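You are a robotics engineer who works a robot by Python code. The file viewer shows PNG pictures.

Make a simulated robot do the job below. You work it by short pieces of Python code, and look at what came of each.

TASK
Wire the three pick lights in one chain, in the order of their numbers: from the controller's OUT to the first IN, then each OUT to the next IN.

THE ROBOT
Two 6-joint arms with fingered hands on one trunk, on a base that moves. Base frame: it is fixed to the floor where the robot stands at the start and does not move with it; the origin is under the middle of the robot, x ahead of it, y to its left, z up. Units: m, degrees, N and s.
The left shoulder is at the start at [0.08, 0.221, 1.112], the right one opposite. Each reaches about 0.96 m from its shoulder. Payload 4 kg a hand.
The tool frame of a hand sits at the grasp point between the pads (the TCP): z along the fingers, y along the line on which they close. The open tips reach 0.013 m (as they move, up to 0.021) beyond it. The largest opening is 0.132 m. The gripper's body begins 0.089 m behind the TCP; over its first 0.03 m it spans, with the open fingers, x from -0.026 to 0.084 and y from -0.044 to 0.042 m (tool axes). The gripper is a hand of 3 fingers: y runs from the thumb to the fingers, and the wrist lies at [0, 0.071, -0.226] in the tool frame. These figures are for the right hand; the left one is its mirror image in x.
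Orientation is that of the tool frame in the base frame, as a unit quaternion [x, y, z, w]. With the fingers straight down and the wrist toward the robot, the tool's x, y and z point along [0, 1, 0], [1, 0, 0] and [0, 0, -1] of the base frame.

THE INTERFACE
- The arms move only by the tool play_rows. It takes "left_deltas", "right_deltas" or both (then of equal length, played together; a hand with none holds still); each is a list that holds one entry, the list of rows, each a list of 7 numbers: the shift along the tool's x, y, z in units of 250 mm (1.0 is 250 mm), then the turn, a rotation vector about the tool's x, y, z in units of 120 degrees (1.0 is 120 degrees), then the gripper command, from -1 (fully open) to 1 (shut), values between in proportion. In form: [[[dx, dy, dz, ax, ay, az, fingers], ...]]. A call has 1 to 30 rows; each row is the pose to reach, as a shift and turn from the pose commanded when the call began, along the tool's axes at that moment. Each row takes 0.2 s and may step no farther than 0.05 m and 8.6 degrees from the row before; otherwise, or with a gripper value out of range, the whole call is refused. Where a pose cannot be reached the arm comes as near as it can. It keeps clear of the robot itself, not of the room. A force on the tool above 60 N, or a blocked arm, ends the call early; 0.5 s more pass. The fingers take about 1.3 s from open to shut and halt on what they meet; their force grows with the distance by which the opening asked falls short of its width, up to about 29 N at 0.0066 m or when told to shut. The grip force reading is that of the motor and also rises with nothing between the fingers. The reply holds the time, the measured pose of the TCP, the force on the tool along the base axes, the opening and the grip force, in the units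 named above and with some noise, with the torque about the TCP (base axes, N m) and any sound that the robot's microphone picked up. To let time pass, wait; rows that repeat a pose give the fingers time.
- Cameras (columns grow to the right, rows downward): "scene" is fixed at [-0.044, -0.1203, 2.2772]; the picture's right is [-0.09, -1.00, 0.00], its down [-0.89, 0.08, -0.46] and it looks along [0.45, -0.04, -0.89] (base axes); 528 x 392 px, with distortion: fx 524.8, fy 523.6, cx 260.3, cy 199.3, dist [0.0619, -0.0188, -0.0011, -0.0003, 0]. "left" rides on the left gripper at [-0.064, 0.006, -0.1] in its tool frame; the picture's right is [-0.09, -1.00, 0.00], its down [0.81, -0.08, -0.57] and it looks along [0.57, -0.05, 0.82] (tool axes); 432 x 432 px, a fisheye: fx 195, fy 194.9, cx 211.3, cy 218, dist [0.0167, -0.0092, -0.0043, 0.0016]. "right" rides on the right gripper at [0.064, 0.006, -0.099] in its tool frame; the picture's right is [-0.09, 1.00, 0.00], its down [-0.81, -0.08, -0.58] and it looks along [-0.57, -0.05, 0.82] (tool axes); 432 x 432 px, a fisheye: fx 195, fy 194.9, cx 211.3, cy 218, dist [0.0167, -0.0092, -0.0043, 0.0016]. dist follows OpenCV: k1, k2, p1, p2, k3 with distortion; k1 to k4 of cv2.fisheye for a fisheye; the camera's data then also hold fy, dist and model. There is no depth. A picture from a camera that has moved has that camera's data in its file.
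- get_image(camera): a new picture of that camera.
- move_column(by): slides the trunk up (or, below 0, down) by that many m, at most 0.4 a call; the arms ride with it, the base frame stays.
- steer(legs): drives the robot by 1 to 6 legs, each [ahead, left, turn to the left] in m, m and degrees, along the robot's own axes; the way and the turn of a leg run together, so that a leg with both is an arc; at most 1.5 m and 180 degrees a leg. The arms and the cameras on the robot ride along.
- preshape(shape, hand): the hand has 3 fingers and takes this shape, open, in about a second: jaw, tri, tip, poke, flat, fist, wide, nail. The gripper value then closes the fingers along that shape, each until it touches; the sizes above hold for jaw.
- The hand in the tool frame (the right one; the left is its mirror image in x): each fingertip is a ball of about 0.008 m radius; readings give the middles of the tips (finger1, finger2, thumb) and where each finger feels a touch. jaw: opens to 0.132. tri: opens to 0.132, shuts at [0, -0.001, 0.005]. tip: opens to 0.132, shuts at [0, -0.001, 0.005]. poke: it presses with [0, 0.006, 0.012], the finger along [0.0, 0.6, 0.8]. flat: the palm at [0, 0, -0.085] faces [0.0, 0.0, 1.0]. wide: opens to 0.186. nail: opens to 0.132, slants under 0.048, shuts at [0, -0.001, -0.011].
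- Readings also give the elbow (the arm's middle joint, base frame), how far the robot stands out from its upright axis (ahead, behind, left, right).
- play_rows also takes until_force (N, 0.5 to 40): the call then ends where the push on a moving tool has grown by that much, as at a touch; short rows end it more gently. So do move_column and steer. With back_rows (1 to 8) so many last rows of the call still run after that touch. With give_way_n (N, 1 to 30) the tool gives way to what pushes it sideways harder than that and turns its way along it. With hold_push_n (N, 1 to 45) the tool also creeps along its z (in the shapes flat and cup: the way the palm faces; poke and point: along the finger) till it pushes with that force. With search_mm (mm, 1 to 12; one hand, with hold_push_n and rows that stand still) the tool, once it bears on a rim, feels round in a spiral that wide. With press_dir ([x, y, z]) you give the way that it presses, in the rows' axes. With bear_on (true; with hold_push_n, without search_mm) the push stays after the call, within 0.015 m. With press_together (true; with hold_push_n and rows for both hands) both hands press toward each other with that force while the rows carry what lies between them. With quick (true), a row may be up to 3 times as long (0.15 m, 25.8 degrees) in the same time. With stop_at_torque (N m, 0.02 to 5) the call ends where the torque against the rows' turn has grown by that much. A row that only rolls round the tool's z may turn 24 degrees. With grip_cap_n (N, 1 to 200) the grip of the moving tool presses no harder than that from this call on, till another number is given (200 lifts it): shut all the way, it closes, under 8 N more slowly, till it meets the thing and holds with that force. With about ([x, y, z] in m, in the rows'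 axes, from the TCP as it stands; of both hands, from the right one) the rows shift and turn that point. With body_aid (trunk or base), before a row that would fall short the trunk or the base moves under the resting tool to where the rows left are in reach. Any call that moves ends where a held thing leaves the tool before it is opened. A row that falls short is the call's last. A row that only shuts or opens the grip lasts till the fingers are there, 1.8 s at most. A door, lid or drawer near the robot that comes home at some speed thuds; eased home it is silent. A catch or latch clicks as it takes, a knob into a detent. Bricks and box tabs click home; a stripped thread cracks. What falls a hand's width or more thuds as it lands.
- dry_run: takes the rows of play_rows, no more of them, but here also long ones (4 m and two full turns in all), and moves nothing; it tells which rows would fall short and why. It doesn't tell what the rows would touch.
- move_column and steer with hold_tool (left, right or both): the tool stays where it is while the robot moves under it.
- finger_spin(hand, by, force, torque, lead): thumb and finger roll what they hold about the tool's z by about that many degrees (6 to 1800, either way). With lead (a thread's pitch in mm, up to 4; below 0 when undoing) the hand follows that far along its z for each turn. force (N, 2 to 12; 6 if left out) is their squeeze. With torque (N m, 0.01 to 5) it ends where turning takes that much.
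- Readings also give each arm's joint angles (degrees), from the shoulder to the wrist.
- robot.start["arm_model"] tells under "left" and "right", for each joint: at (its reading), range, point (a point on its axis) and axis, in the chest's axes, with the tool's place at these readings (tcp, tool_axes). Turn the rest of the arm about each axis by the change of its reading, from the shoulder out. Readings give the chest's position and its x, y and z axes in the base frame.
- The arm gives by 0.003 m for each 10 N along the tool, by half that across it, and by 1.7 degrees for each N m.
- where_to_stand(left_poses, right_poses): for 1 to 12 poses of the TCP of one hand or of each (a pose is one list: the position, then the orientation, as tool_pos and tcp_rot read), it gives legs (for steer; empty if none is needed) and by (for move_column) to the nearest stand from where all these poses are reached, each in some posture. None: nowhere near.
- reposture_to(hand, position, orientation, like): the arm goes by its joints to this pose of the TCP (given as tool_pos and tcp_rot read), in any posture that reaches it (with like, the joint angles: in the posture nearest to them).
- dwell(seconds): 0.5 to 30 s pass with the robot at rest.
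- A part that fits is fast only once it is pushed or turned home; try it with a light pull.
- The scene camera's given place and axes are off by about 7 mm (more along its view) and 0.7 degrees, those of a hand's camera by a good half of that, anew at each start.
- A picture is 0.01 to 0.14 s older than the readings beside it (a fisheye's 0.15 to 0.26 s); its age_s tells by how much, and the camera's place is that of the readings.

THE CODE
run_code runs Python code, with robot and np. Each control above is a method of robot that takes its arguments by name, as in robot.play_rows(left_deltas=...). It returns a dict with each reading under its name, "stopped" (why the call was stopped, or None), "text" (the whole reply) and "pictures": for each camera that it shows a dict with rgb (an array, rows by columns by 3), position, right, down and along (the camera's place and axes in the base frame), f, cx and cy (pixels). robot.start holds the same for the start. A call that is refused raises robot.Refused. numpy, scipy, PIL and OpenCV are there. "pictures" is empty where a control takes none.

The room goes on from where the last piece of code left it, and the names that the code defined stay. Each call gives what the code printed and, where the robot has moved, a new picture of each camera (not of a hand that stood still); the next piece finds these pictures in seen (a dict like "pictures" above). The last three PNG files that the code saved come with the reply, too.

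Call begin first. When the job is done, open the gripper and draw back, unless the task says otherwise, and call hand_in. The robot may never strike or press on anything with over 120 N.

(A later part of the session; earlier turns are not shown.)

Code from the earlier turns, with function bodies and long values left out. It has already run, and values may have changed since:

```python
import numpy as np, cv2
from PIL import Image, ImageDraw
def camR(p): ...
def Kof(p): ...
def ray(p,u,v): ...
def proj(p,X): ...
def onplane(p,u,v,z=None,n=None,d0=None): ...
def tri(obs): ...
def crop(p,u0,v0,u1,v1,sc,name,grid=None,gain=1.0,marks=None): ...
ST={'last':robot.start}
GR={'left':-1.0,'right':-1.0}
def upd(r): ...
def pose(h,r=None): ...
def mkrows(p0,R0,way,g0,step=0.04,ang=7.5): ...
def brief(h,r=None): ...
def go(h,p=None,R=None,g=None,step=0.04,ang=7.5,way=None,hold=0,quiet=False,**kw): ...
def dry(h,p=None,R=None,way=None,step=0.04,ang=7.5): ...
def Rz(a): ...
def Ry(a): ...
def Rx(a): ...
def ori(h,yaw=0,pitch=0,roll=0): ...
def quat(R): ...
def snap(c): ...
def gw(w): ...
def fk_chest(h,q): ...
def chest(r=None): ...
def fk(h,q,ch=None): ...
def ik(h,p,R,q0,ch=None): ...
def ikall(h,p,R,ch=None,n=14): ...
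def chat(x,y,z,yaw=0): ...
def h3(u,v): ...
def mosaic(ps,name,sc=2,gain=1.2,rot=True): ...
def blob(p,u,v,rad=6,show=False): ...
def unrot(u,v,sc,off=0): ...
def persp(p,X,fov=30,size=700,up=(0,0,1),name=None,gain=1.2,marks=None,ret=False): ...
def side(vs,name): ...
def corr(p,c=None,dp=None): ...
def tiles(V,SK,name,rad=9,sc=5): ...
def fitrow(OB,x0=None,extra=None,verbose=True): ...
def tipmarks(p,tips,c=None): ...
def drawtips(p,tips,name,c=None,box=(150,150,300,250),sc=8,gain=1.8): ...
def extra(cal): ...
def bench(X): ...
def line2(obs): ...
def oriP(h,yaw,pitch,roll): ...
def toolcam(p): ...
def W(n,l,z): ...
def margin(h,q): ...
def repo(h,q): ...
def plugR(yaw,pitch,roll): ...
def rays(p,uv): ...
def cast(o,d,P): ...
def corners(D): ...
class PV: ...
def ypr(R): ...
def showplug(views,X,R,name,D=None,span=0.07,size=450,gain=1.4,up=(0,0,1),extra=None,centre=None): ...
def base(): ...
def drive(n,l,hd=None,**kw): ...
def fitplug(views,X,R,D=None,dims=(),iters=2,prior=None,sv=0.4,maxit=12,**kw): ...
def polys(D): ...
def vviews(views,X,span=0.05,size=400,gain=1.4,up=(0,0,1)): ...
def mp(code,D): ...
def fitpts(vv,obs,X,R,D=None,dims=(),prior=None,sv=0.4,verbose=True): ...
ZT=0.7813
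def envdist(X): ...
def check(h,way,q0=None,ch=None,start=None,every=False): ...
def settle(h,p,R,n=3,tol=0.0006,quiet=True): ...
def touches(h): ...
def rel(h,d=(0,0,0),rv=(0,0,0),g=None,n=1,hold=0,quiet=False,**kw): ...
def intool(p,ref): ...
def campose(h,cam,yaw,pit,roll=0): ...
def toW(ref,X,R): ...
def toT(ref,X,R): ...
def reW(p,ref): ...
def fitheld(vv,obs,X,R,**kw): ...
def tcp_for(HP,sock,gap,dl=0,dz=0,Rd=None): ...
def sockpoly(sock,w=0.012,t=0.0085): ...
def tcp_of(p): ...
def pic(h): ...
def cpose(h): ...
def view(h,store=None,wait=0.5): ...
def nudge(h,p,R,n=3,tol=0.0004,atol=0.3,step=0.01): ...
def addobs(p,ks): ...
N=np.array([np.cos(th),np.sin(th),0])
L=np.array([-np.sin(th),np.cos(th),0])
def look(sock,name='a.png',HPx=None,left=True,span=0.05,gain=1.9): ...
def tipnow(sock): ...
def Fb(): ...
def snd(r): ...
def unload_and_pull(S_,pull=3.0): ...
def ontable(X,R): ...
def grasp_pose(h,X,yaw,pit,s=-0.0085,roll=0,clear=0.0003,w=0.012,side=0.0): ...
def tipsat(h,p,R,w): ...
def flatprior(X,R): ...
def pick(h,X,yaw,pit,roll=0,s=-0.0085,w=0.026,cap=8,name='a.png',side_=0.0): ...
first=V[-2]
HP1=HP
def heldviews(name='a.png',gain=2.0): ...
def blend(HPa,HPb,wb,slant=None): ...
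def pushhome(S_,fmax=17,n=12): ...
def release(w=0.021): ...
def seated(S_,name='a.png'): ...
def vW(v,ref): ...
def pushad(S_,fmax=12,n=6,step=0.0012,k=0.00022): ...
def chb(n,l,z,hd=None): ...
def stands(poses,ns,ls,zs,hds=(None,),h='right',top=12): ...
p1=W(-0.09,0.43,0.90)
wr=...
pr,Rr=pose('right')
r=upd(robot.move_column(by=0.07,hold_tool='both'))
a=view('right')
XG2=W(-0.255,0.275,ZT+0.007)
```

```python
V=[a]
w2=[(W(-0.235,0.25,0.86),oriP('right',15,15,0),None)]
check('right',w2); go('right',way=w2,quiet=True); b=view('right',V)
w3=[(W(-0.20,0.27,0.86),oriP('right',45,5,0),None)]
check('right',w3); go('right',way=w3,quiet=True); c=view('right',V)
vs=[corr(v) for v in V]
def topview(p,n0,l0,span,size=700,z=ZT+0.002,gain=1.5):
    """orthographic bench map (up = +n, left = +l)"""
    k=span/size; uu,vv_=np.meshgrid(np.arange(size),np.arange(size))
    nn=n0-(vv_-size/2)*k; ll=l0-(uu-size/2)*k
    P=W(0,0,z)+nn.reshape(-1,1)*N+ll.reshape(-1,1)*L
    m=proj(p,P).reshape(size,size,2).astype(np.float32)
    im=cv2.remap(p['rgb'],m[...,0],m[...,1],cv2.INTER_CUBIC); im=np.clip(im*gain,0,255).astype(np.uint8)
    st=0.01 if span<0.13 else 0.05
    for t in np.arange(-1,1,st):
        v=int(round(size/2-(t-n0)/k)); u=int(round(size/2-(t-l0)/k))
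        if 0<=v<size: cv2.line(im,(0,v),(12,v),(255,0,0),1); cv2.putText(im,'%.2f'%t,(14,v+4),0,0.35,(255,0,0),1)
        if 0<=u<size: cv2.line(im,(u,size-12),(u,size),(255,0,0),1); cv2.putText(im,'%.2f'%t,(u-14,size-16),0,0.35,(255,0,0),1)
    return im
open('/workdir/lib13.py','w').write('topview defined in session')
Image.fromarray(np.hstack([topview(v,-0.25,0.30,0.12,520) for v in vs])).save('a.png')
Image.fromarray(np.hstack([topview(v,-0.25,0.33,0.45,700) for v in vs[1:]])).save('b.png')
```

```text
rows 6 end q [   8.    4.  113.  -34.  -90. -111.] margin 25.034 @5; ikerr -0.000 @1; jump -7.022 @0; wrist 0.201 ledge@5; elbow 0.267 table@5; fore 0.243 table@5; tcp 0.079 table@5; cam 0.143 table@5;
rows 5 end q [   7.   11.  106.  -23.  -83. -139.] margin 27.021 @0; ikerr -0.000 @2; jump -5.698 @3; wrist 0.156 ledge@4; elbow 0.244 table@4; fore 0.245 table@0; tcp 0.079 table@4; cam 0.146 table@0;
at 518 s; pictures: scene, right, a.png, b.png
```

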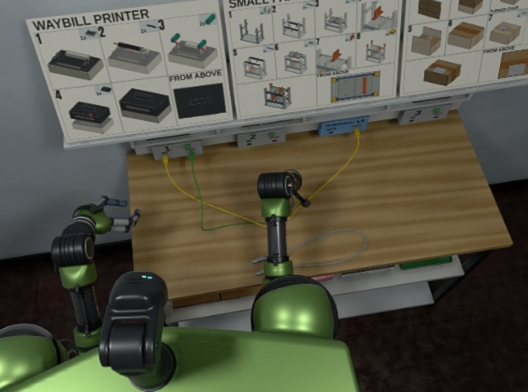

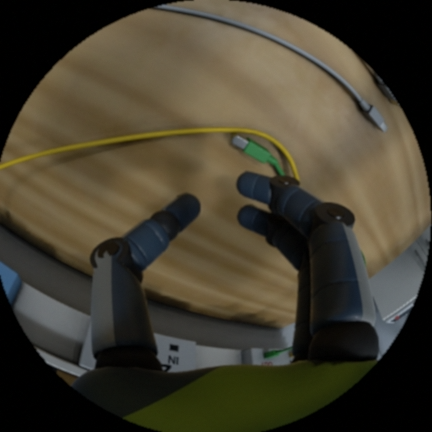

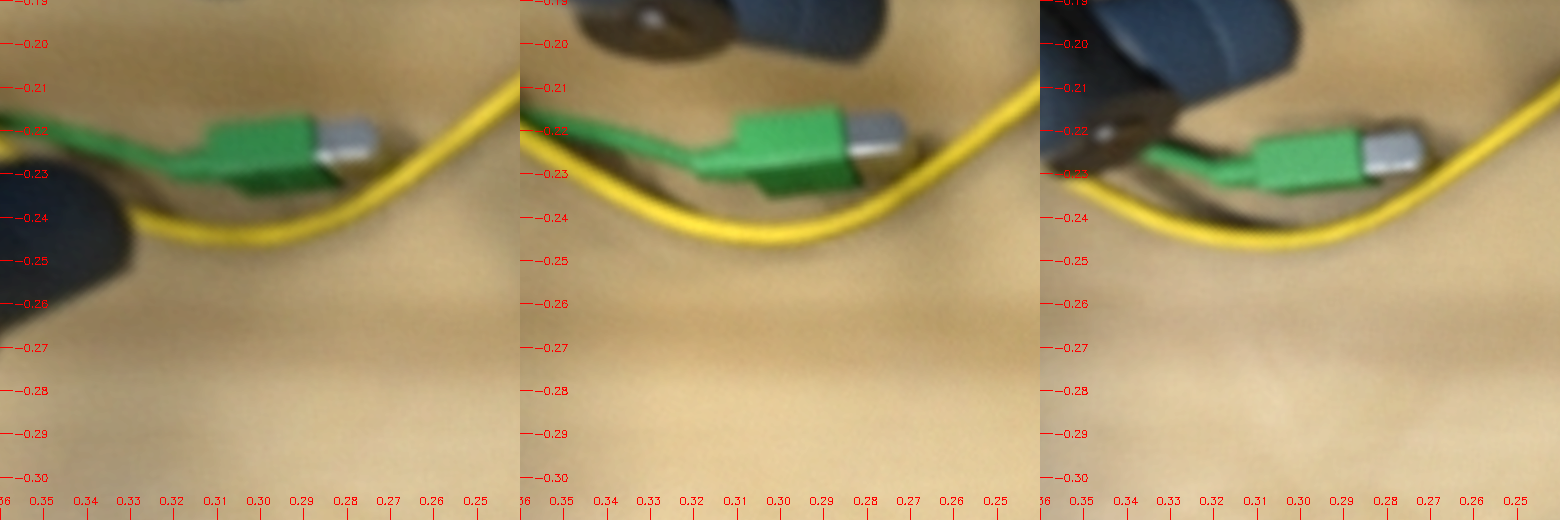

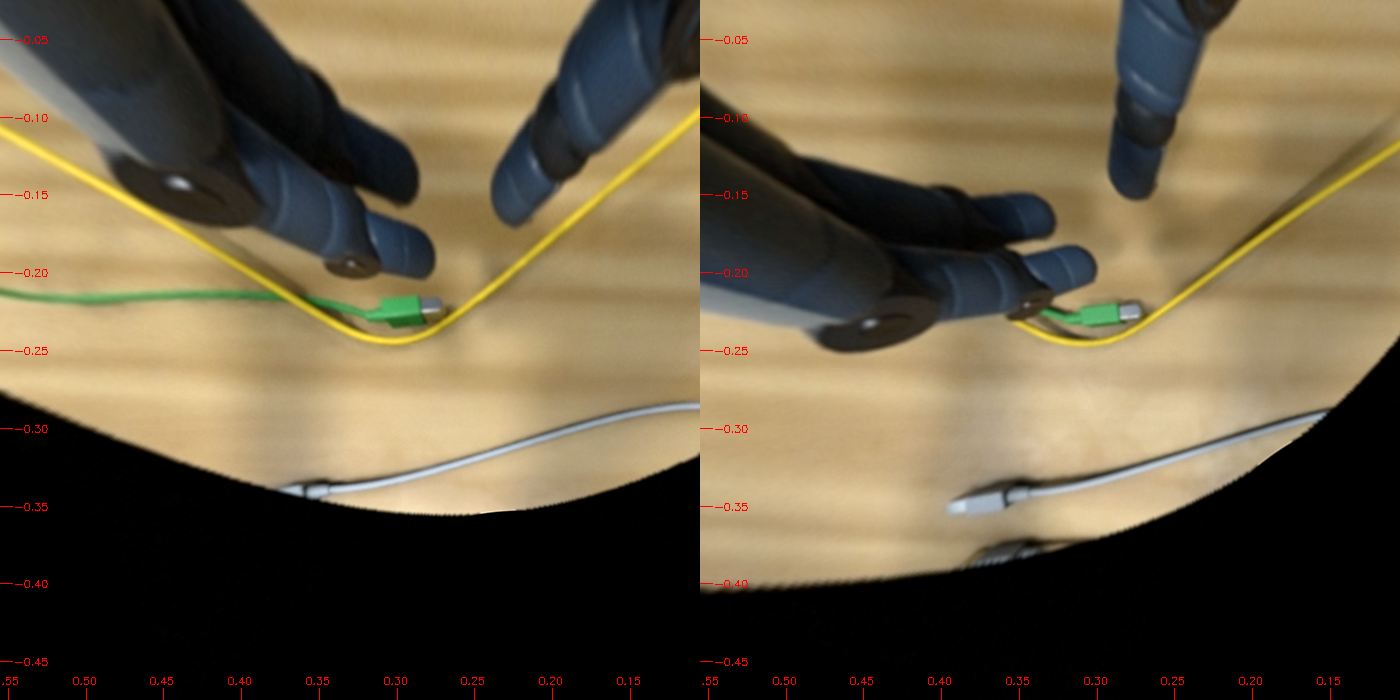

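```python
X0=W(-0.2295,0.2955,ZT+0.00715); R0=plugR(-80,0,90)
showplug(vs,X0,R0,'a.png',span=0.06,size=520,gain=1.5)
pg,Rg=grasp_pose('right',X0,-80,10)
o=stands([(pg,Rg,[0,30,0,50,-20,-90,10])],[-0.74,-0.78,-0.82],[0.36,0.46,0.58,0.66],[1.45,1.50,1.56],top=20)
```

```text
10.3 (-0.74, 0.66, 1.5, None) 0.347 [  10.   27.   40.  -18. -105.  -10.]
7.4 (-0.74, 0.46, 1.5, None) 0.342 [ -13.   29.   38.   -3. -108.   11.]
6.8 (-0.74, 0.58, 1.5, None) 0.356 [   1.   25.   44.  -12. -108.   -2.]
4.3 (-0.78, 0.66, 1.45, None) 0.364 [   9.   32.   42.  -18. -111.  -11.]
1.3 (-0.78, 0.46, 1.45, None) 0.359 [ -12.   33.   40.   -4. -114.   10.]
0.8 (-0.78, 0.58, 1.45, None) 0.368 [   1.   30.   45.  -13. -114.   -3.]
-0.7 (-0.78, 0.36, 1.45, None) 0.309 [ -21.   47.   12.    3. -100.   19.]
-0.8 (-0.82, 0.58, 1.45, None) 0.328 [  1.  47.  12. -12. -99.   0.]
-1.1 (-0.78, 0.58, 1.5, None) 0.309 [  1.  42.  12. -12. -94.   1.]
-1.1 (-0.74, 0.36, 1.45, None) 0.343 [ -23.   31.   43.    5. -115.   22.]
-1.8 (-0.74, 0.36, 1.5, None) 0.291 [-23.  42.  12.   4. -95.  20.]
-3.0 (-0.82, 0.66, 1.45, None) 0.331 [  9.  48.  12. -17. -96.  -7.]
-3.4 (-0.78, 0.66, 1.5, None) 0.312 [  9.  42.  12. -17. -91.  -6.]
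-3.4 (-0.74, 0.66, 1.45, None) 0.342 [  10.   21.   58.  -20. -115.  -15.]
-4.2 (-0.82, 0.46, 1.45, None) 0.332 [-11.  48.  12.  -4. -99.  10.]
-4.6 (-0.78, 0.46, 1.5, None) 0.314 [-12.  43.  12.  -3. -93.  11.]
-7.1 (-0.74, 0.58, 1.56, None) 0.298 [  1.  36.  12. -12. -85.   2.]
-9.7 (-0.74, 0.66, 1.56, None) 0.301 [ 10.  36.  12. -17. -82.  -5.]
-10.7 (-0.74, 0.46, 1.56, None) 0.302 [-12.  37.  12.  -3. -84.  12.]
-12.9 (-0.74, 0.58, 1.45, None) 0.336 [   1.   17.   66.  -14. -115.   -5.]
at 518 s; pictures: a.png
```

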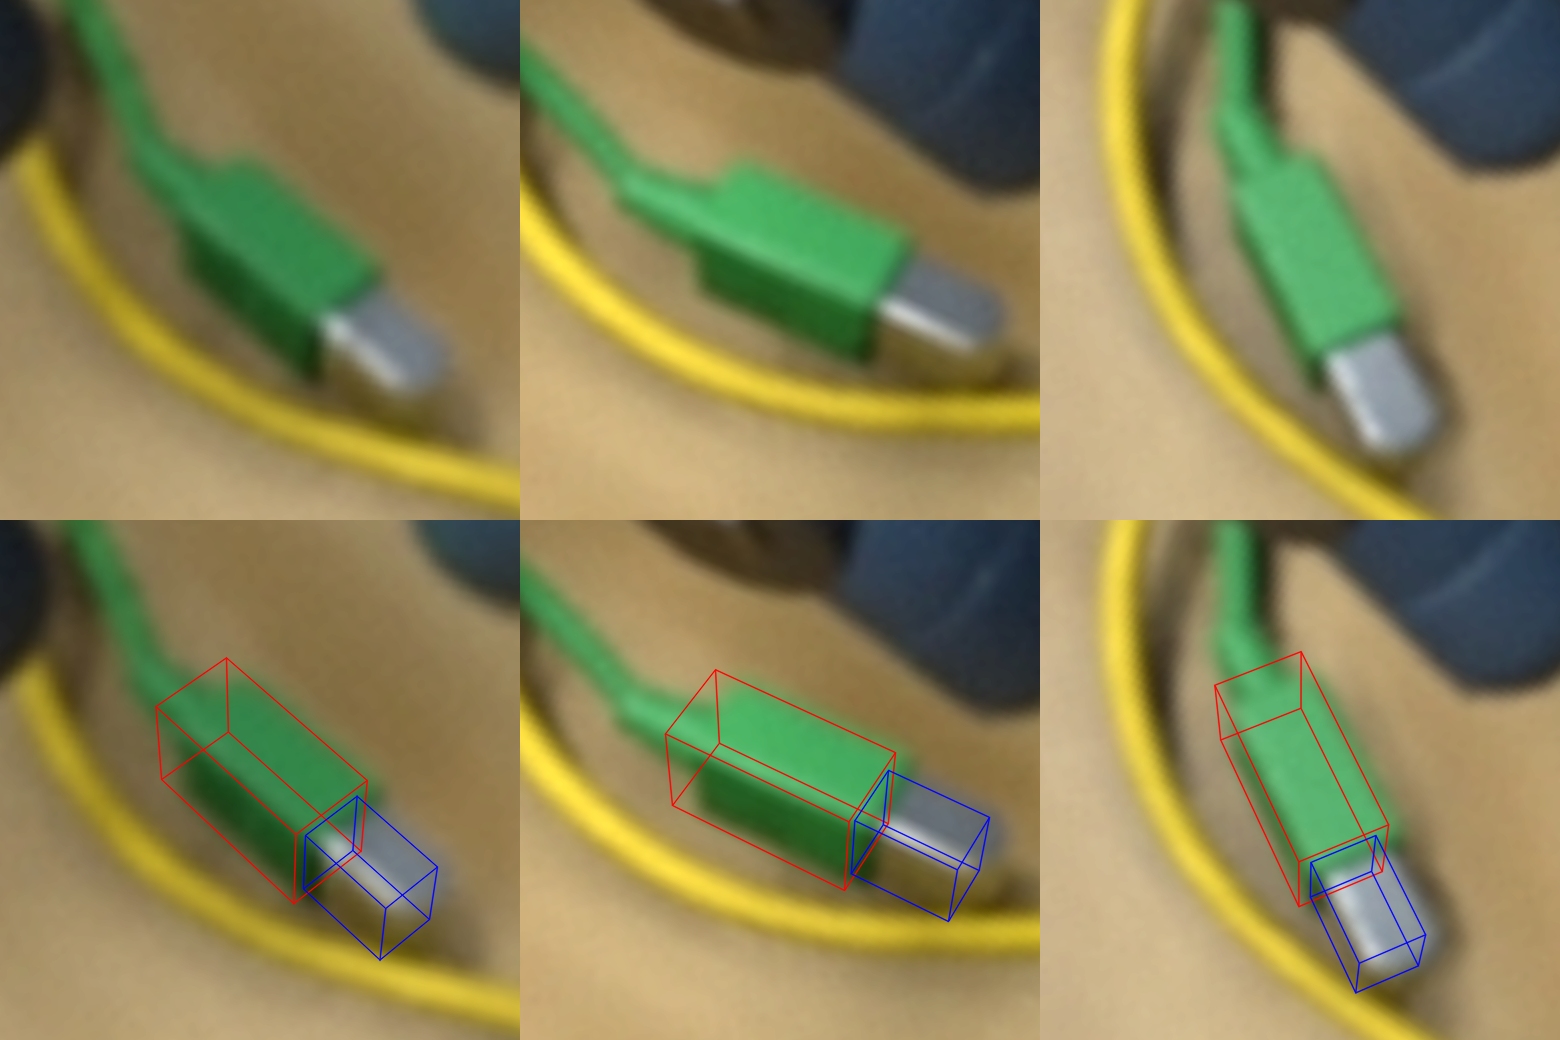

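```python
vv=vviews(vs,X0,0.06,520)
obs=[{'br+-':(243,157),'bf+-':(385,270),'bf++':(320,318),'br++':(181,205),'bf-+':(315,381),'br-+':(187,268)},
{'br+-':(222,160),'bf+-':(395,238),'bf++':(352,305),'br++':(178,222),'bf-+':(348,365),'br-+':(180,287)},
{'br+-':(272,152),'bf+-':(364,320),'bf++':(280,352),'br++':(192,183),'bf-+':(276,390)}]
X,R,D=fitpts(vv,obs,X0,R0,sv=0.8,prior=flatprior); print(bench(X))
XG2,RG2=X,R
yaw=ypr(R)[0]
pg,Rg=grasp_pose('right',XG2,yaw,0,s=0,clear=0.0045)
pg2,Rg2=grasp_pose('right',XG2+0.02*N,yaw+45,0,s=0,clear=0.0045)
o=stands([(pg,Rg,[0,30,0,50,-20,-90,10]),(pg+[0,0,0.04],Rg,[0,30,0,50,-20,-90,10]),(pg2,Rg2,[0,30,0,50,-20,-90,-30])],[-0.768,-0.755],[0.581,0.66],[1.44,1.46,1.48,1.50],hds=(5.8,15),top=20)
```

```text
X [ 0.6309 -0.2143  0.7835] ypr [-79.1  -0.   91.1] {} rms mm 0.37 sd mm [0.8 0.8 1.3] sd deg [1.  0.6 0.7] dv [-0.2 -0.   1.  -0.  -1.3  0.6]
[-0.226   0.2955  0.7835]
3.0 (-0.755, 0.66, 1.5, 5.8) 0.312 [ 16.  37.  23. -13. -98. -18.] [  16.   29.   45.  -14. -112.  -22.] [ 11.  31.  36. -34. -89. -53.]
1.2 (-0.768, 0.66, 1.5, 15) 0.328 [  27.   30.   36.  -15. -104.  -22.] [  27.   26.   51.  -16. -114.  -25.] [ 22.  25.  44. -35. -91. -57.]
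1.1 (-0.768, 0.581, 1.5, 5.8) 0.323 [   7.   36.   25.   -8. -101.  -11.] [   7.   29.   46.   -9. -114.  -13.] [  2.  32.  32. -30. -92. -46.]
0.4 (-0.768, 0.66, 1.48, 5.8) 0.327 [  15.   37.   28.  -13. -103.  -19.] [  15.   31.   46.  -14. -115.  -22.] [ 10.  31.  38. -34. -92. -55.]
-0.7 (-0.755, 0.66, 1.5, 15) 0.334 [  27.   27.   42.  -15. -106.  -23.] [  28.   23.   56.  -17. -115.  -26.] [ 22.  22.  49. -35. -92. -58.]
-2.6 (-0.768, 0.66, 1.5, 5.8) 0.3 [ 15.  43.  12. -13. -92. -16.] [  15.   33.   39.  -14. -110.  -21.] [ 10.  36.  26. -34. -85. -50.]
-2.9 (-0.755, 0.581, 1.5, 5.8) 0.338 [   7.   31.   35.   -8. -105.  -12.] [   7.   26.   51.   -9. -115.  -14.] [  2.  28.  40. -31. -95. -47.]
-5.1 (-0.755, 0.66, 1.48, 5.8) 0.338 [  16.   32.   37.  -14. -107.  -20.] [  16.   27.   51.  -15. -115.  -24.] [ 11.  28.  44. -34. -94. -56.]
-8.9 (-0.768, 0.581, 1.5, 15) 0.347 [  18.   25.   44.  -10. -109.  -14.] [  19.   19.   61.  -11. -115.  -17.] [ 13.  23.  48. -32. -97. -50.]
-9.2 (-0.768, 0.66, 1.48, 15) 0.343 [  27.   28.   45.  -15. -109.  -23.] [  27.   22.   60.  -17. -115.  -27.] [ 22.  23.  51. -35. -95. -60.]
-11.8 (-0.755, 0.581, 1.5, 15) 0.352 [  19.   22.   49.  -10. -110.  -15.] [  19.   16.   66.  -11. -115.  -18.] [ 13.  20.  53. -32. -98. -51.]
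-11.9 (-0.755, 0.66, 1.48, 15) 0.346 [  27.   24.   49.  -16. -111.  -24.] [  28.   18.   66.  -17. -115.  -29.] [ 22.  21.  56. -35. -96. -61.]
-12.0 (-0.768, 0.581, 1.48, 5.8) 0.347 [   7.   32.   37.   -8. -108.  -12.] [   7.   26.   54.   -9. -115.  -15.] [  2.  29.  42. -31. -97. -49.]
-13.5 (-0.768, 0.66, 1.46, 5.8) 0.346 [  15.   33.   39.  -14. -110.  -21.] [  15.   27.   55.  -15. -115.  -25.] [ 10.  29.  46. -34. -96. -58.]
-16.1 (-0.755, 0.581, 1.48, 5.8) 0.354 [   7.   28.   44.   -8. -111.  -12.] [   7.   20.   64.   -9. -115.  -16.] [  2.  26.  47. -31. -99. -50.]
-17.2 (-0.755, 0.66, 1.46, 5.8) 0.351 [  16.   29.   45.  -14. -112.  -22.] [  16.   21.   65.  -16. -115.  -27.] [ 11.  26.  51. -35. -98. -59.]
-18.8 (-0.768, 0.66, 1.46, 15) 0.345 [  27.   26.   51.  -16. -114.  -25.] [  27.   17.   71.  -18. -115.  -30.] [ 22.  22.  57. -35. -98. -62.]
-18.9 (-0.768, 0.581, 1.48, 15) 0.359 [  18.   23.   51.  -10. -114.  -15.] [  19.   14.   71.  -11. -115.  -18.] [  13.   21.   55.  -32. -100.  -53.]
-20.4 (-0.755, 0.66, 1.46, 15) 0.34 [  28.   23.   56.  -17. -115.  -26.] [  28.   14.   75.  -18. -115.  -31.] [ 22.  19.  61. -36. -99. -63.]
-20.5 (-0.755, 0.581, 1.48, 15) 0.357 [  19.   21.   56.  -10. -115.  -16.] [  19.   11.   76.  -11. -115.  -19.] [  13.   18.   59.  -32. -102.  -54.]
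at 518 s; pictures: none, as the robot has not moved
```

```python
def hardflat(X,R): return [100*v for v in flatprior(X,R)]
X,R,D=fitpts(vv,obs,X0,R0,sv=0.8,prior=hardflat,dims=('Lb','w','t')); print(bench(X))
XG2=X.copy(); XG2[2]=ZT+0.00715; yaw=ypr(R)[0]
pg,Rg=grasp_pose('right',XG2,yaw,0,s=0,clear=0.0045)
ph=pg+[0,0,0.03]; Rh=oriP('right',-20,5,0)
c0_,C0=chest()
check('right',[(ph,Rh,None)])
for z in (1.40,1.47,1.485,1.50):
    ch=(np.array([c0_[0],c0_[1],z]),C0)
    q,e=ik('right',ph,Rh,np.array([0,30,0,60,-30,-90,-70.]),ch); ql,el=ik('left',*pose('left'),np.array(ST['last']['left_joint angles']),ch)
    print(z,np.round(q),round(e,4),'left',np.round(ql),round(el,4))
    check('right',[(pg+[0,0,0.018],Rg,None),(pg,Rg,None),(pg+0.02*N,oriP('right',yaw+45,0,0),None)],q0=q,ch=ch,start=(ph,Rh))
```

```text
X [ 0.6289 -0.217   0.7885] ypr [-78.5  -0.   89.4] {'Lb': 22.3, 'w': 12.6, 't': 10.0} rms mm 0.2 sd mm [0.5 0.5 0.1] sd deg [1.1 0.5 0. ] dv [-0.   0.1  0.2  0.1 -0.2 -0.2]
[-0.2283  0.2931  0.7885]
rows 9 end q [   0.   14.   96.  -43. -115.  -81.] margin 0.000 @8; ikerr -0.053 @8; jump -7.366 @0; wrist 0.133 ledge@8; elbow 0.234 table@7; fore 0.231 table@8; tcp 0.048 table@8; cam 0.129 table@8;
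1.4 [   0.   14.    0.   84.  -40. -109.  -72.] 0.0 left [  -1.   -7.    0.  124.    8.  -57. -126.] 0.0
rows 15 end q [   2.   23.   66.  -34. -112.  -59.] margin 0.000 @1; ikerr -0.373 @7; jump -8.551 @9; wrist 0.105 ledge@6; elbow 0.298 table@1; fore 0.198 ledge@13; tcp 0.018 table@8; cam 0.107 table@8;
1.47 [  0.  15.   0.  71. -38. -99. -64.] 0.0 left [  -1.  -10.    0.  115.    9.  -45. -128.] 0.0
rows 15 end q [   2.   27.   47.  -31. -100.  -51.] margin 0.000 @6; ikerr -0.040 @7; jump -6.512 @5; wrist 0.105 ledge@6; elbow 0.357 ledge@9; fore 0.172 ledge@10; tcp 0.018 table@8; cam 0.107 table@8;
1.485 [  0.  15.   0.  67. -38. -97. -63.] 0.0 left [  -1.  -10.    0.  113.    9.  -43. -129.] 0.0
rows 15 end q [  2.  29.  42. -31. -96. -49.] margin 2.408 @7; ikerr -0.000 @8; jump -7.514 @8; wrist 0.105 ledge@6; elbow 0.346 ledge@9; fore 0.166 ledge@10; tcp 0.018 table@8; cam 0.107 table@8;
1.5 [  0.  16.   0.  64. -38. -95. -61.] 0.0 left [  -1.  -10.    0.  110.   10.  -40. -129.] 0.0
rows 15 end q [  2.  31.  35. -31. -92. -47.] margin 6.499 @7; ikerr -0.000 @12; jump -10.346 @8; wrist 0.105 ledge@6; elbow 0.328 ledge@9; fore 0.158 ledge@10; tcp 0.018 table@8; cam 0.107 table@8;
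at 518 s; pictures: none, as the robot has not moved
```

```python
go('right',pg+[0,0,0.04],oriP('right',15,5,0),gw(0.024),step=0.025,quiet=True)
r=upd(robot.move_column(by=float(1.495-chest()[0][2]),hold_tool='both')); print(r['stopped'],r['chest position']); brief('right'); brief('left')
w=[(pg+[0,0,0.03],oriP('right',-30,3,0),None),(pg+[0,0,0.018],Rg,None)]
check('right',w)
print(robot.dry_run(right_deltas=[mkrows(*pose('right'),w+[(pg,Rg,None)],GR['right'])])['text'])
```

```text
None [0.0672, 0.0224, 1.4936]
right t 522.6 pos [0.6284, -0.2175, 0.8383] q [-0.132, 0.99, 0.004, 0.044] F [-0.1, -0.1, -0.7] T [0.0, 0.0, -0.02] w 0.0245 gf 0.1 J [1.1, 7.2, 0.0, 78.8, -39.8, -76.2, -92.2] stopped: None
left t 522.6 pos [0.5982, 0.1901, 1.0022] q [0.821, -0.383, 0.384, 0.178] F [0.0, 0.0, 0.1] T [-0.01, -0.01, 0.01] w 0.03 gf 0.1 J [-1.1, -10.7, 0.0, 112.1, 9.3, -41.3, -128.9] stopped: None
rows 14 end q [   7.   30.   41.   -9. -110.  -13.] margin 4.616 @13; ikerr -0.000 @13; jump -6.009 @11; wrist 0.105 ledge@12; elbow 0.355 ledge@13; fore 0.165 ledge@13; tcp 0.036 table@13; cam 0.125 table@13;
every row is in reach
right fingertips at the last pose, as now bent (base frame): [[0.647, -0.202, 0.795], [0.652, -0.225, 0.795], [0.609, -0.221, 0.796]]
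at 523 s; pictures: scene, right
```

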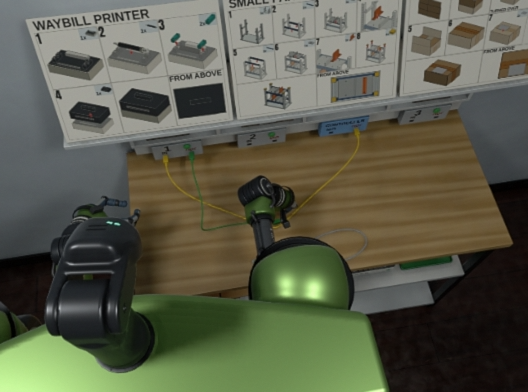

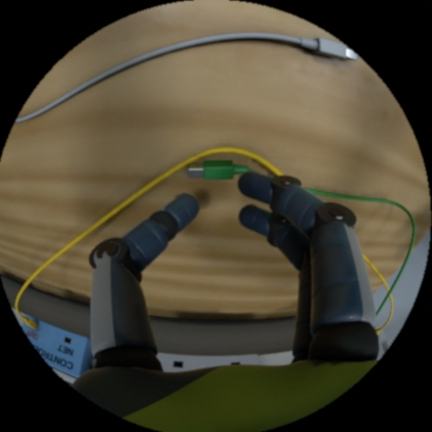

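```python
go('right',way=w,ang=6,hold=2); a=view('right')
print(ST['last']['chest position'])
tp=tipsat('right',*a['tcp'],0.024)
print('tips',[bench(t) for t in tp],'plug',bench(XG2))
showplug([corr(a)],XG2,plugR(yaw,0,90),'a.png',span=0.09,size=600,gain=1.6)
```

```text
right t 526.6 pos [0.6293, -0.2179, 0.8188] q [0.634, 0.773, 0.002, 0.001] F [-0.6, -0.8, 0.5] T [0.01, 0.0, 0.02] w 0.0245 gf 0.0 J [7.5, 28.8, 0.0, 43.6, -8.9, -111.1, -13.3] stopped: None
[0.0683, 0.0238, 1.4958]
tips [array([-0.2077,  0.3057,  0.8128]), array([-0.2051,  0.2818,  0.8128]), array([-0.2461,  0.2894,  0.8137])] plug [-0.2283  0.2931  0.7884]
at 527 s; pictures: scene, right, a.png
```

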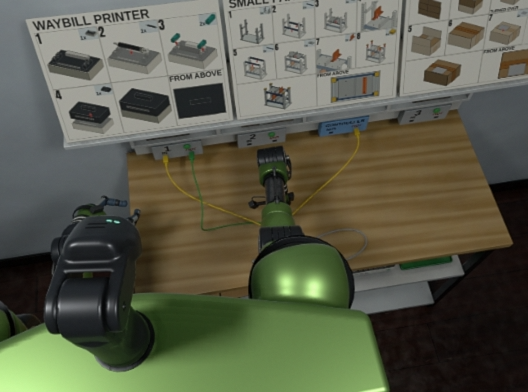

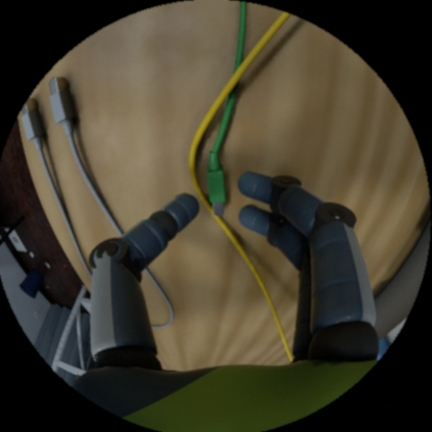

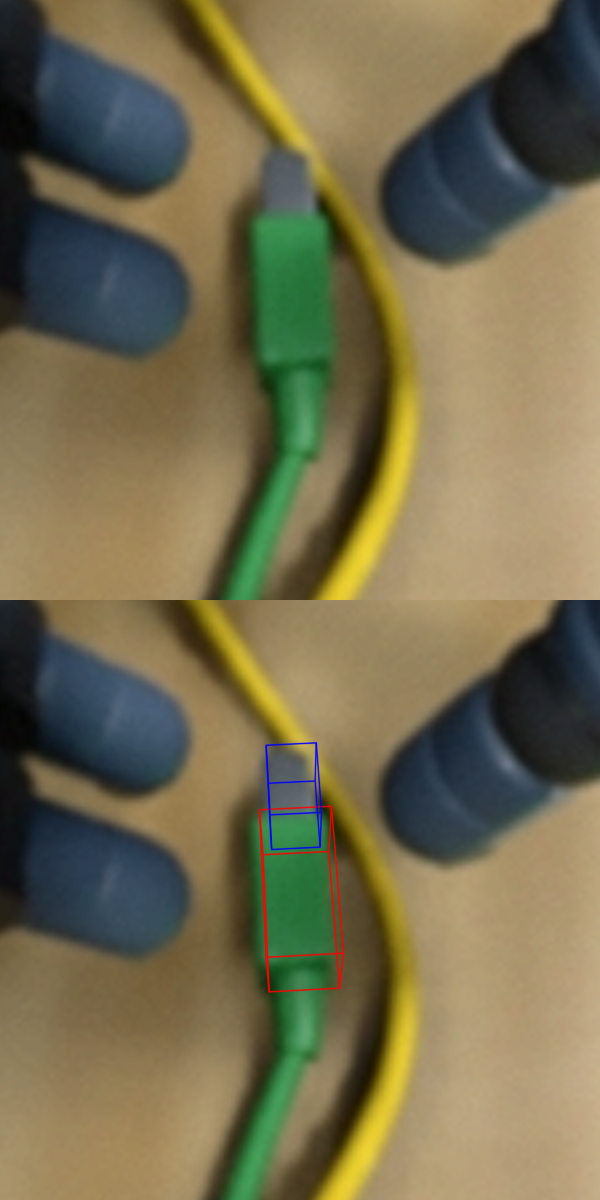

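```python
rel('right',[0,0,-0.012],g=gw(0.032),n=3,hold=2,quiet=True); touches('right')
r=rel('right',[0,0,-0.014],n=14,until_force=1.8); touches('right'); zt=pose('right')[0][2]
b=view('right'); print(ST['last']['right_wrist_force'])
showplug([corr(b)],XG2,plugR(yaw,0,90),'a.png',span=0.09,size=600,gain=1.6)
```

```text
{'right_gripper_width': 0.0321, 'right_finger_force': 0.1, 'right_fingertips': [[0.0122, 0.0244, 0.0053], [-0.0116, 0.0245, 0.0051], [-0.0003, -0.0249, 0.0036]]} {}
right t 531.5 pos [0.631, -0.2178, 0.7938] q [0.634, 0.773, 0.002, 0.001] F [-0.1, -0.2, 2.1] T [-0.03, 0.04, 0.03] w 0.0328 gf 0.1 J [7.5, 33.2, 0.0, 31.5, -8.4, -103.5, -12.1] stopped: stopped in row 14 (right hand): the force on the tool changed by as much as was asked; the commanded pose now lies on the row's line, as far along as the tool got
{'right_gripper_width': 0.0328, 'right_finger_force': 0.1, 'right_fingertips': [[0.0122, 0.0244, 0.0053], [-0.0116, 0.0245, 0.0051], [-0.0003, -0.0249, 0.0036]], 'right_touch': [None, None, [-0.0016, -0.0266, 0.0137]]} {}
[2.2, -0.8, 1.7]
at 532 s; pictures: scene, right, a.png
```

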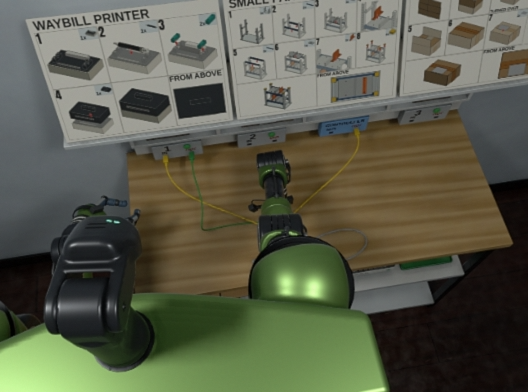

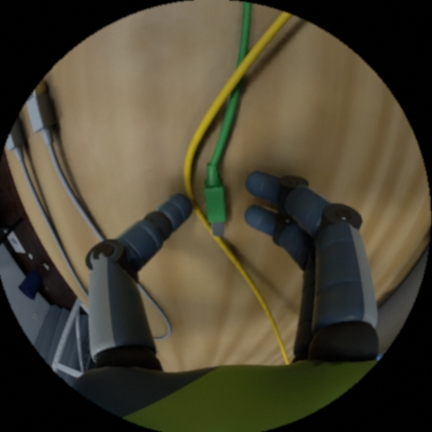

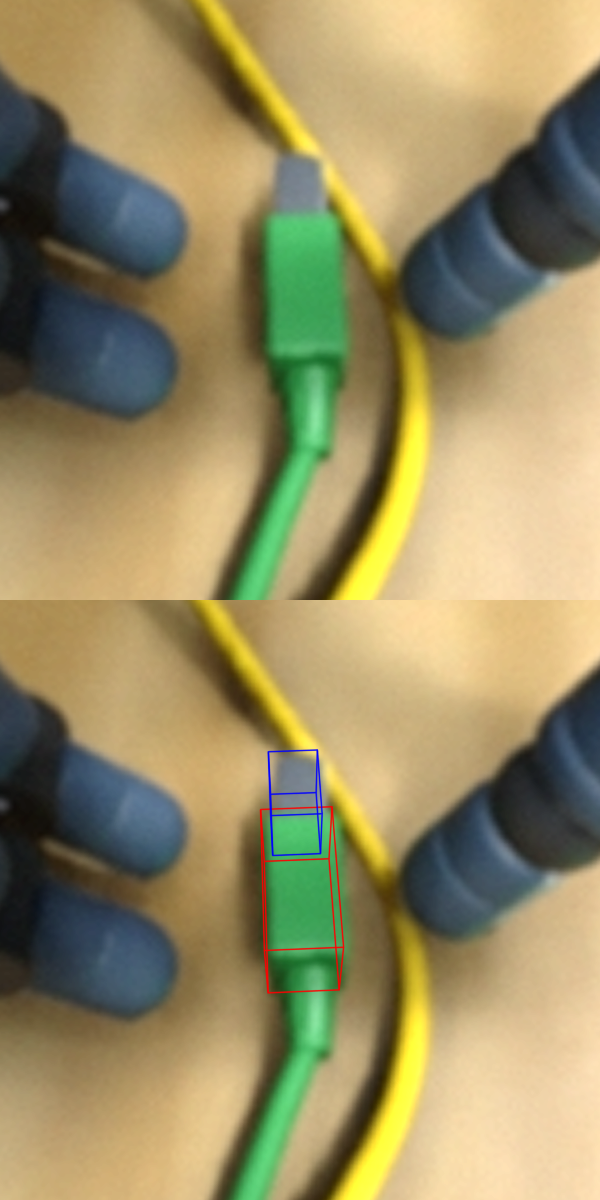

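```python
lf=Rz(yaw)@[0,1,0]
rel('right',np.array([0,0,0.003])-0.001*lf,hold=2); 
r=rel('right',g=gw(0.020),hold=2,grip_cap_n=5,quiet=True); touches('right'); b1=view('right')
r=rel('right',g=1.0,hold=3,grip_cap_n=5); touches('right'); b2=view('right')
side(vviews([corr(b1),corr(b2)],XG2,0.08,600,1.6),'a.png')
```

```text
right t 532.9 pos [0.6299, -0.2178, 0.798] q [0.634, 0.773, 0.002, 0.001] F [0.2, 0.9, -0.1] T [0.0, -0.02, -0.02] w 0.0321 gf 0.0 J [7.5, 31.7, 0.0, 34.8, -8.5, -105.3, -12.4] stopped: None
{'right_gripper_width': 0.0193, 'right_finger_force': 0.1, 'right_fingertips': [[0.0117, 0.0178, 0.0043], [-0.0121, 0.0182, 0.0048], [0.0001, -0.0178, 0.004]]} {}
right t 536.1 pos [0.6302, -0.2178, 0.7985] q [0.634, 0.773, 0.002, 0.001] F [0.7, -0.1, 0.5] T [0.01, -0.02, 0.02] w 0.0035 gf 5.3 J [7.5, 31.6, 0.0, 35.0, -8.5, -105.4, -12.4] stopped: None
{'right_gripper_width': 0.0035, 'right_finger_force': 5.3, 'right_fingertips': [[0.0114, 0.0114, 0.0058], [-0.0124, 0.0114, 0.0067], [0.0001, -0.0118, 0.0049]], 'right_touch': [[0.0113, 0.0064, 0.0056], [-0.0099, 0.0061, 0.0058], [0.0007, -0.0049, 0.0049]]} {}
at 537 s; pictures: scene, right, a.png
```

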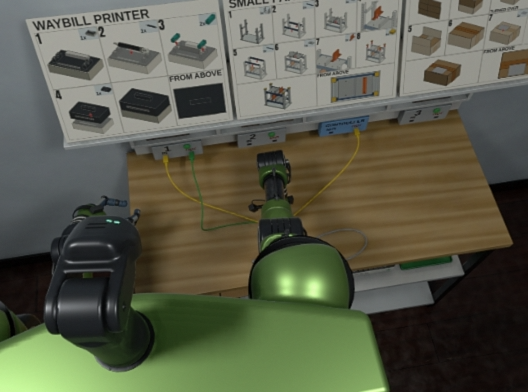

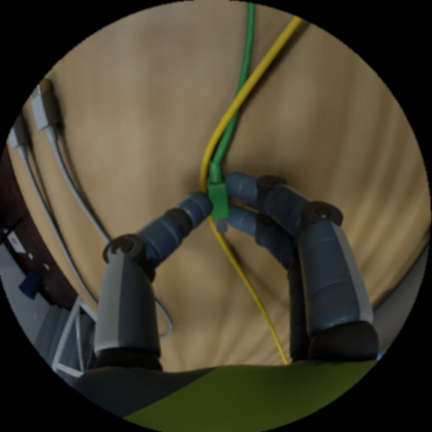

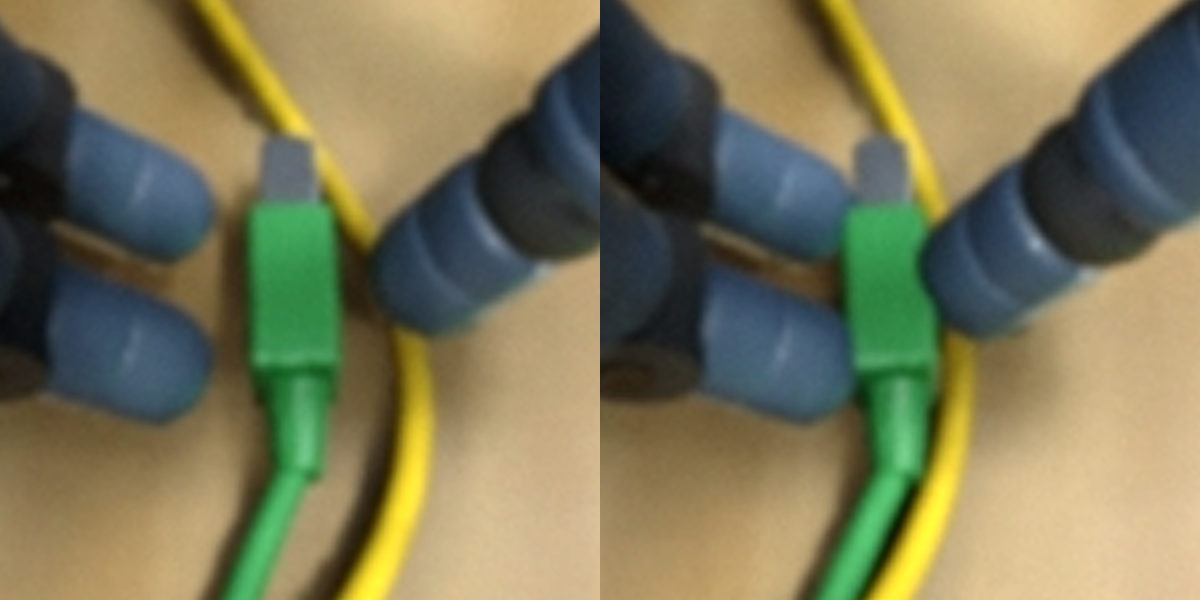

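```python
p0,R0=pose('right')
w=[(p0+[0,0,0.003]+0.004*N,R0,None),(p0+[0,0,0.004]+0.018*N+0.002*L,oriP('right',-60,0,0),None),(p0+[0,0,0.004]+0.038*N+0.012*L,oriP('right',-25,0,0),None)]
check('right',w)
go('right',way=w[:2],step=0.005,ang=4,hold=1); b1=view('right')
go('right',way=w[2:],step=0.005,ang=4,hold=1); touches('right'); b2=view('right')
side(vviews([toolcam(b1),toolcam(b2)],np.array([0,0,0.009]),0.10,600,1.6,up=(0,0,-1)),'a.png')
```

```text
rows 9 end q [  0.  33.  33. -34. -89. -52.] margin 11.507 @0; ikerr -0.000 @5; jump -5.352 @8; wrist 0.115 ledge@3; elbow 0.316 ledge@3; fore 0.146 ledge@3; tcp 0.020 table@0; cam 0.109 table@0;
right t 538.4 pos [0.6464, -0.2149, 0.8023] q [0.5, 0.866, -0.002, -0.003] F [0.5, -0.1, -0.3] T [-0.01, 0.04, 0.01] w 0.0033 gf 4.8 J [4.8, 35.4, 0.0, 28.7, -18.5, -100.1, -26.3] stopped: None
right t 541.3 pos [0.6672, -0.2025, 0.8031] q [0.217, 0.976, 0.001, 0.003] F [0.8, 0.4, 0.4] T [-0.03, 0.02, 0.0] w 0.0033 gf 4.6 J [0.4, 30.9, 0.0, 37.0, -33.7, -90.4, -52.7] stopped: None
{'right_gripper_width': 0.0033, 'right_finger_force': 4.6, 'right_fingertips': [[0.0114, 0.0114, 0.0058], [-0.0124, 0.0114, 0.0067], [0.0001, -0.0118, 0.0049]], 'right_touch': [[0.0115, 0.0059, 0.006], [-0.0099, 0.006, 0.0063], [-0.0002, -0.0043, 0.0046]]} {}
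at 542 s; pictures: scene, right, a.png
```

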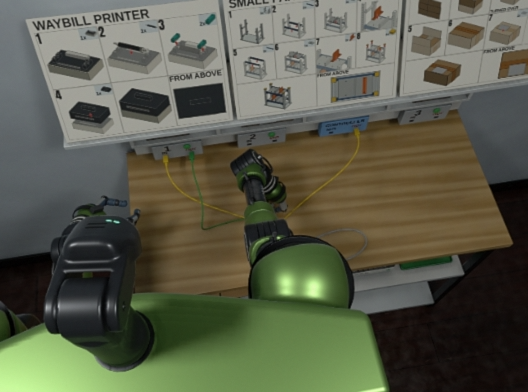

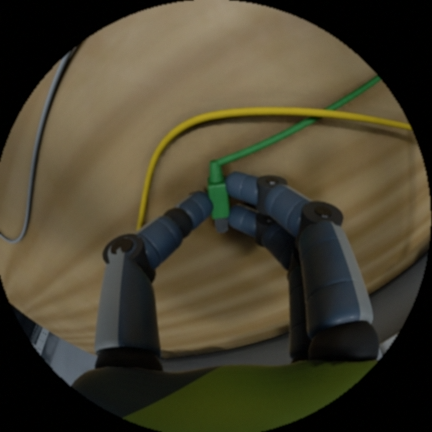

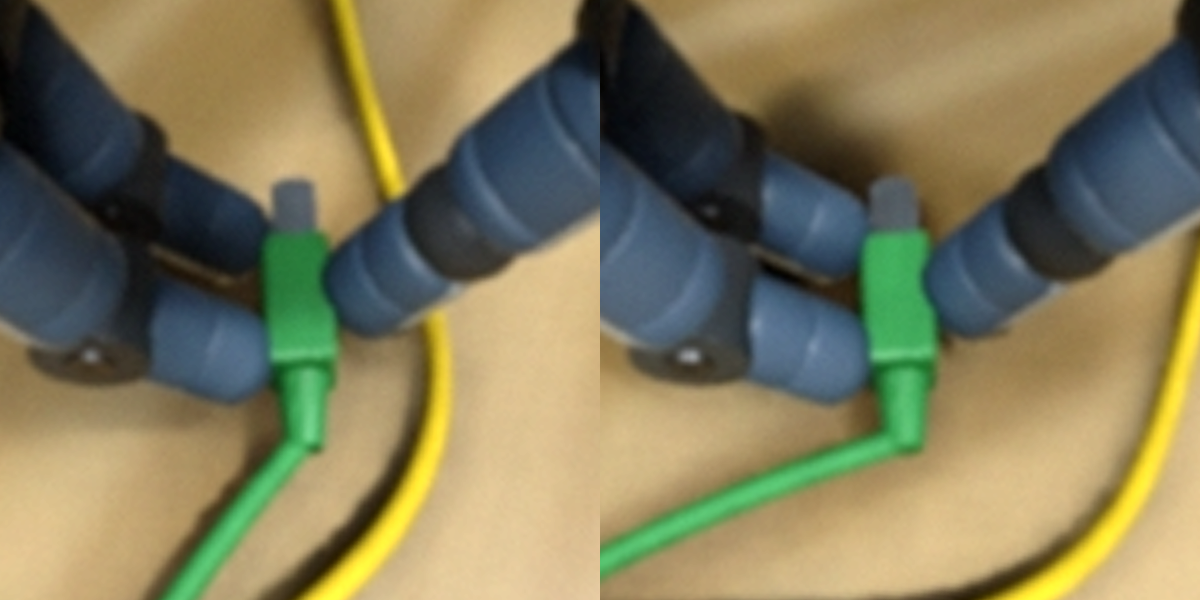

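```python
r=upd(robot.move_column(by=-0.045,hold_tool='both')); print(r['stopped'],r['chest position']); brief('right')
p0,R0=pose('right'); yaw=-25
pt=p0+0.022*N+0.022*L
pgx,Rgx=grasp_pose('right',pt,yaw,10)
check('right',[(pt,R0,None),(pgx,Rgx,None)])
go('right',pt,R0,step=0.006,hold=1)
r=rel('right',[0,0,-0.009],n=12,until_force=1.3); touches('right'); b1=view('right')
r=rel('right',g=gw(0.016),hold=2); touches('right'); b2=view('right')
side(vviews([toolcam(b1),toolcam(b2)],np.array([0,0,0.009]),0.10,600,1.6,up=(0,0,-1)),'a.png')
```

```text
None [0.068, 0.0236, 1.4524]
right t 543.3 pos [0.6674, -0.2024, 0.8028] q [0.217, 0.976, 0.001, 0.004] F [-0.5, 0.1, -1.0] T [0.04, 0.0, 0.0] w 0.0033 gf 4.7 J [0.3, 26.2, 0.0, 52.6, -34.2, -99.5, -58.8] stopped: None
rows 3 end q [ -5.  24.  54. -37. -96. -49.] margin 18.111 @0; ikerr -0.000 @1; jump -11.188 @0; wrist 0.111 ledge@0; elbow 0.338 ledge@0; fore 0.153 ledge@0; tcp 0.016 table@2; cam 0.089 table@2;
right t 545.1 pos [0.6859, -0.1773, 0.8014] q [0.217, 0.976, -0.001, 0.002] F [0.5, -0.5, -1.1] T [0.01, 0.0, -0.01] w 0.0033 gf 5.4 J [-2.0, 31.7, 0.0, 43.5, -33.1, -97.7, -54.9] stopped: None
right t 547.2 pos [0.6873, -0.177, 0.7985] q [0.217, 0.976, 0.0, 0.002] F [0.0, -0.2, 0.7] T [-0.05, -0.03, -0.01] w 0.0033 gf 4.8 J [-2.0, 32.2, 0.0, 42.1, -33.0, -96.9, -54.3] stopped: stopped in row 8 (right hand): the force on the tool changed by as much as was asked; the commanded pose now lies on the row's line, as far along as the tool got
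{'right_gripper_width': 0.0033, 'right_finger_force': 4.8, 'right_fingertips': [[0.0114, 0.0114, 0.0058], [-0.0124, 0.0114, 0.0067], [0.0001, -0.0118, 0.0049]], 'right_touch': [[0.0108, 0.0067, 0.0069], [-0.0104, 0.0054, 0.0059], [0.0004, -0.0048, 0.0047]]} {}
right t 549.1 pos [0.6871, -0.1777, 0.7975] q [0.216, 0.976, 0.001, 0.004] F [-0.1, 1.0, 0.0] T [0.0, 0.01, 0.0] w 0.0168 gf 0.0 J [-2.0, 32.1, 0.0, 42.2, -33.0, -96.9, -54.4] stopped: None
{'right_gripper_width': 0.0168, 'right_finger_force': 0.0, 'right_fingertips': [[0.0127, 0.016, 0.0042], [-0.0115, 0.0167, 0.0048], [-0.0002, -0.0175, 0.0039]]} {}
at 550 s; pictures: scene, right, a.png
```

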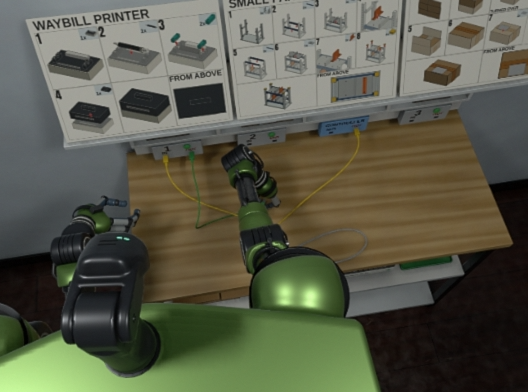

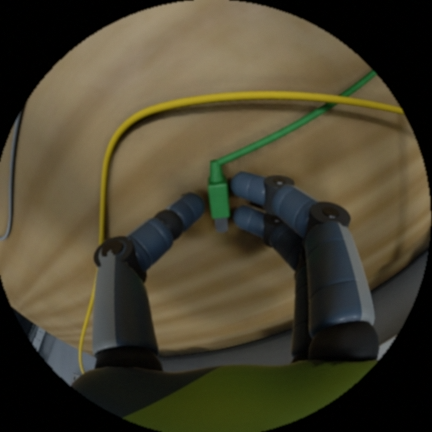

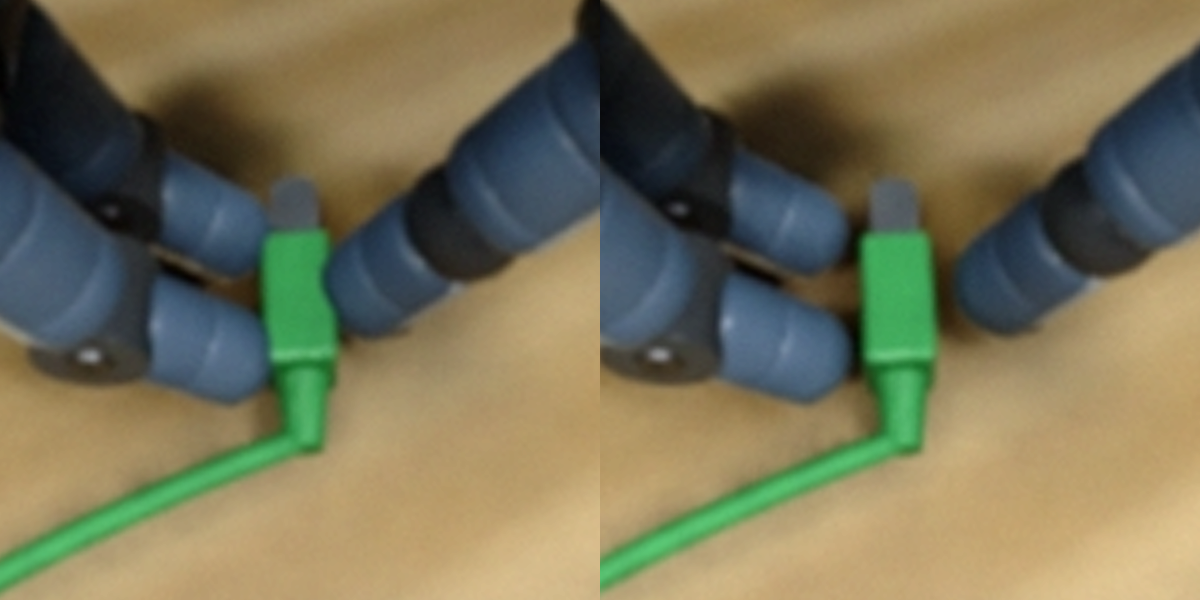

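```python
p0,R0=b2['tcp']; Xg=p0.copy(); Xg[2]=ZT+0.00715
Xg=Xg+R0@[-0.0005,0.0005,0]
pgx,Rgx=grasp_pose('right',Xg,yaw,10,s=-0.0085)
rel('right',g=gw(0.025),hold=1,quiet=True)
go('right',pgx+[0,0,0.004],Rgx,step=0.004,ang=3,hold=1)
r=rel('right',Rgx@[0,0,0.008],n=10,until_force=2.0); touches('right'); b3=view('right')
Xt=np.array(HP1[0])
side(vviews([toolcam(first),toolcam(b3)],Xt,0.06,500,2.0,up=(0,0,-1)),'a.png')
```

```text
right t 551.8 pos [0.6787, -0.1735, 0.8016] q [0.216, 0.973, -0.02, 0.084] F [0.4, -0.3, -0.5] T [-0.02, 0.0, 0.0] w 0.0247 gf 0.0 J [-4.9, 23.4, 0.0, 56.4, -37.2, -97.5, -49.7] stopped: None
right t 554.1 pos [0.6803, -0.173, 0.7953] q [0.216, 0.973, -0.02, 0.084] F [0.2, 1.0, 0.2] T [0.01, 0.0, 0.03] w 0.025 gf 0.1 J [-4.9, 23.9, 0.0, 54.8, -37.1, -96.6, -49.0] stopped: stopped in row 9 (right hand): the force on the tool changed by as much as was asked; the commanded pose now lies on the row's line, as far along as the tool got
{'right_gripper_width': 0.025, 'right_finger_force': 0.1, 'right_fingertips': [[0.0122, 0.0203, 0.0052], [-0.0121, 0.0204, 0.0051], [0.0004, -0.0208, 0.0034]], 'right_touch': [[0.016, 0.0189, 0.0137], None, None]} {}
at 555 s; pictures: scene, right, a.png
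```

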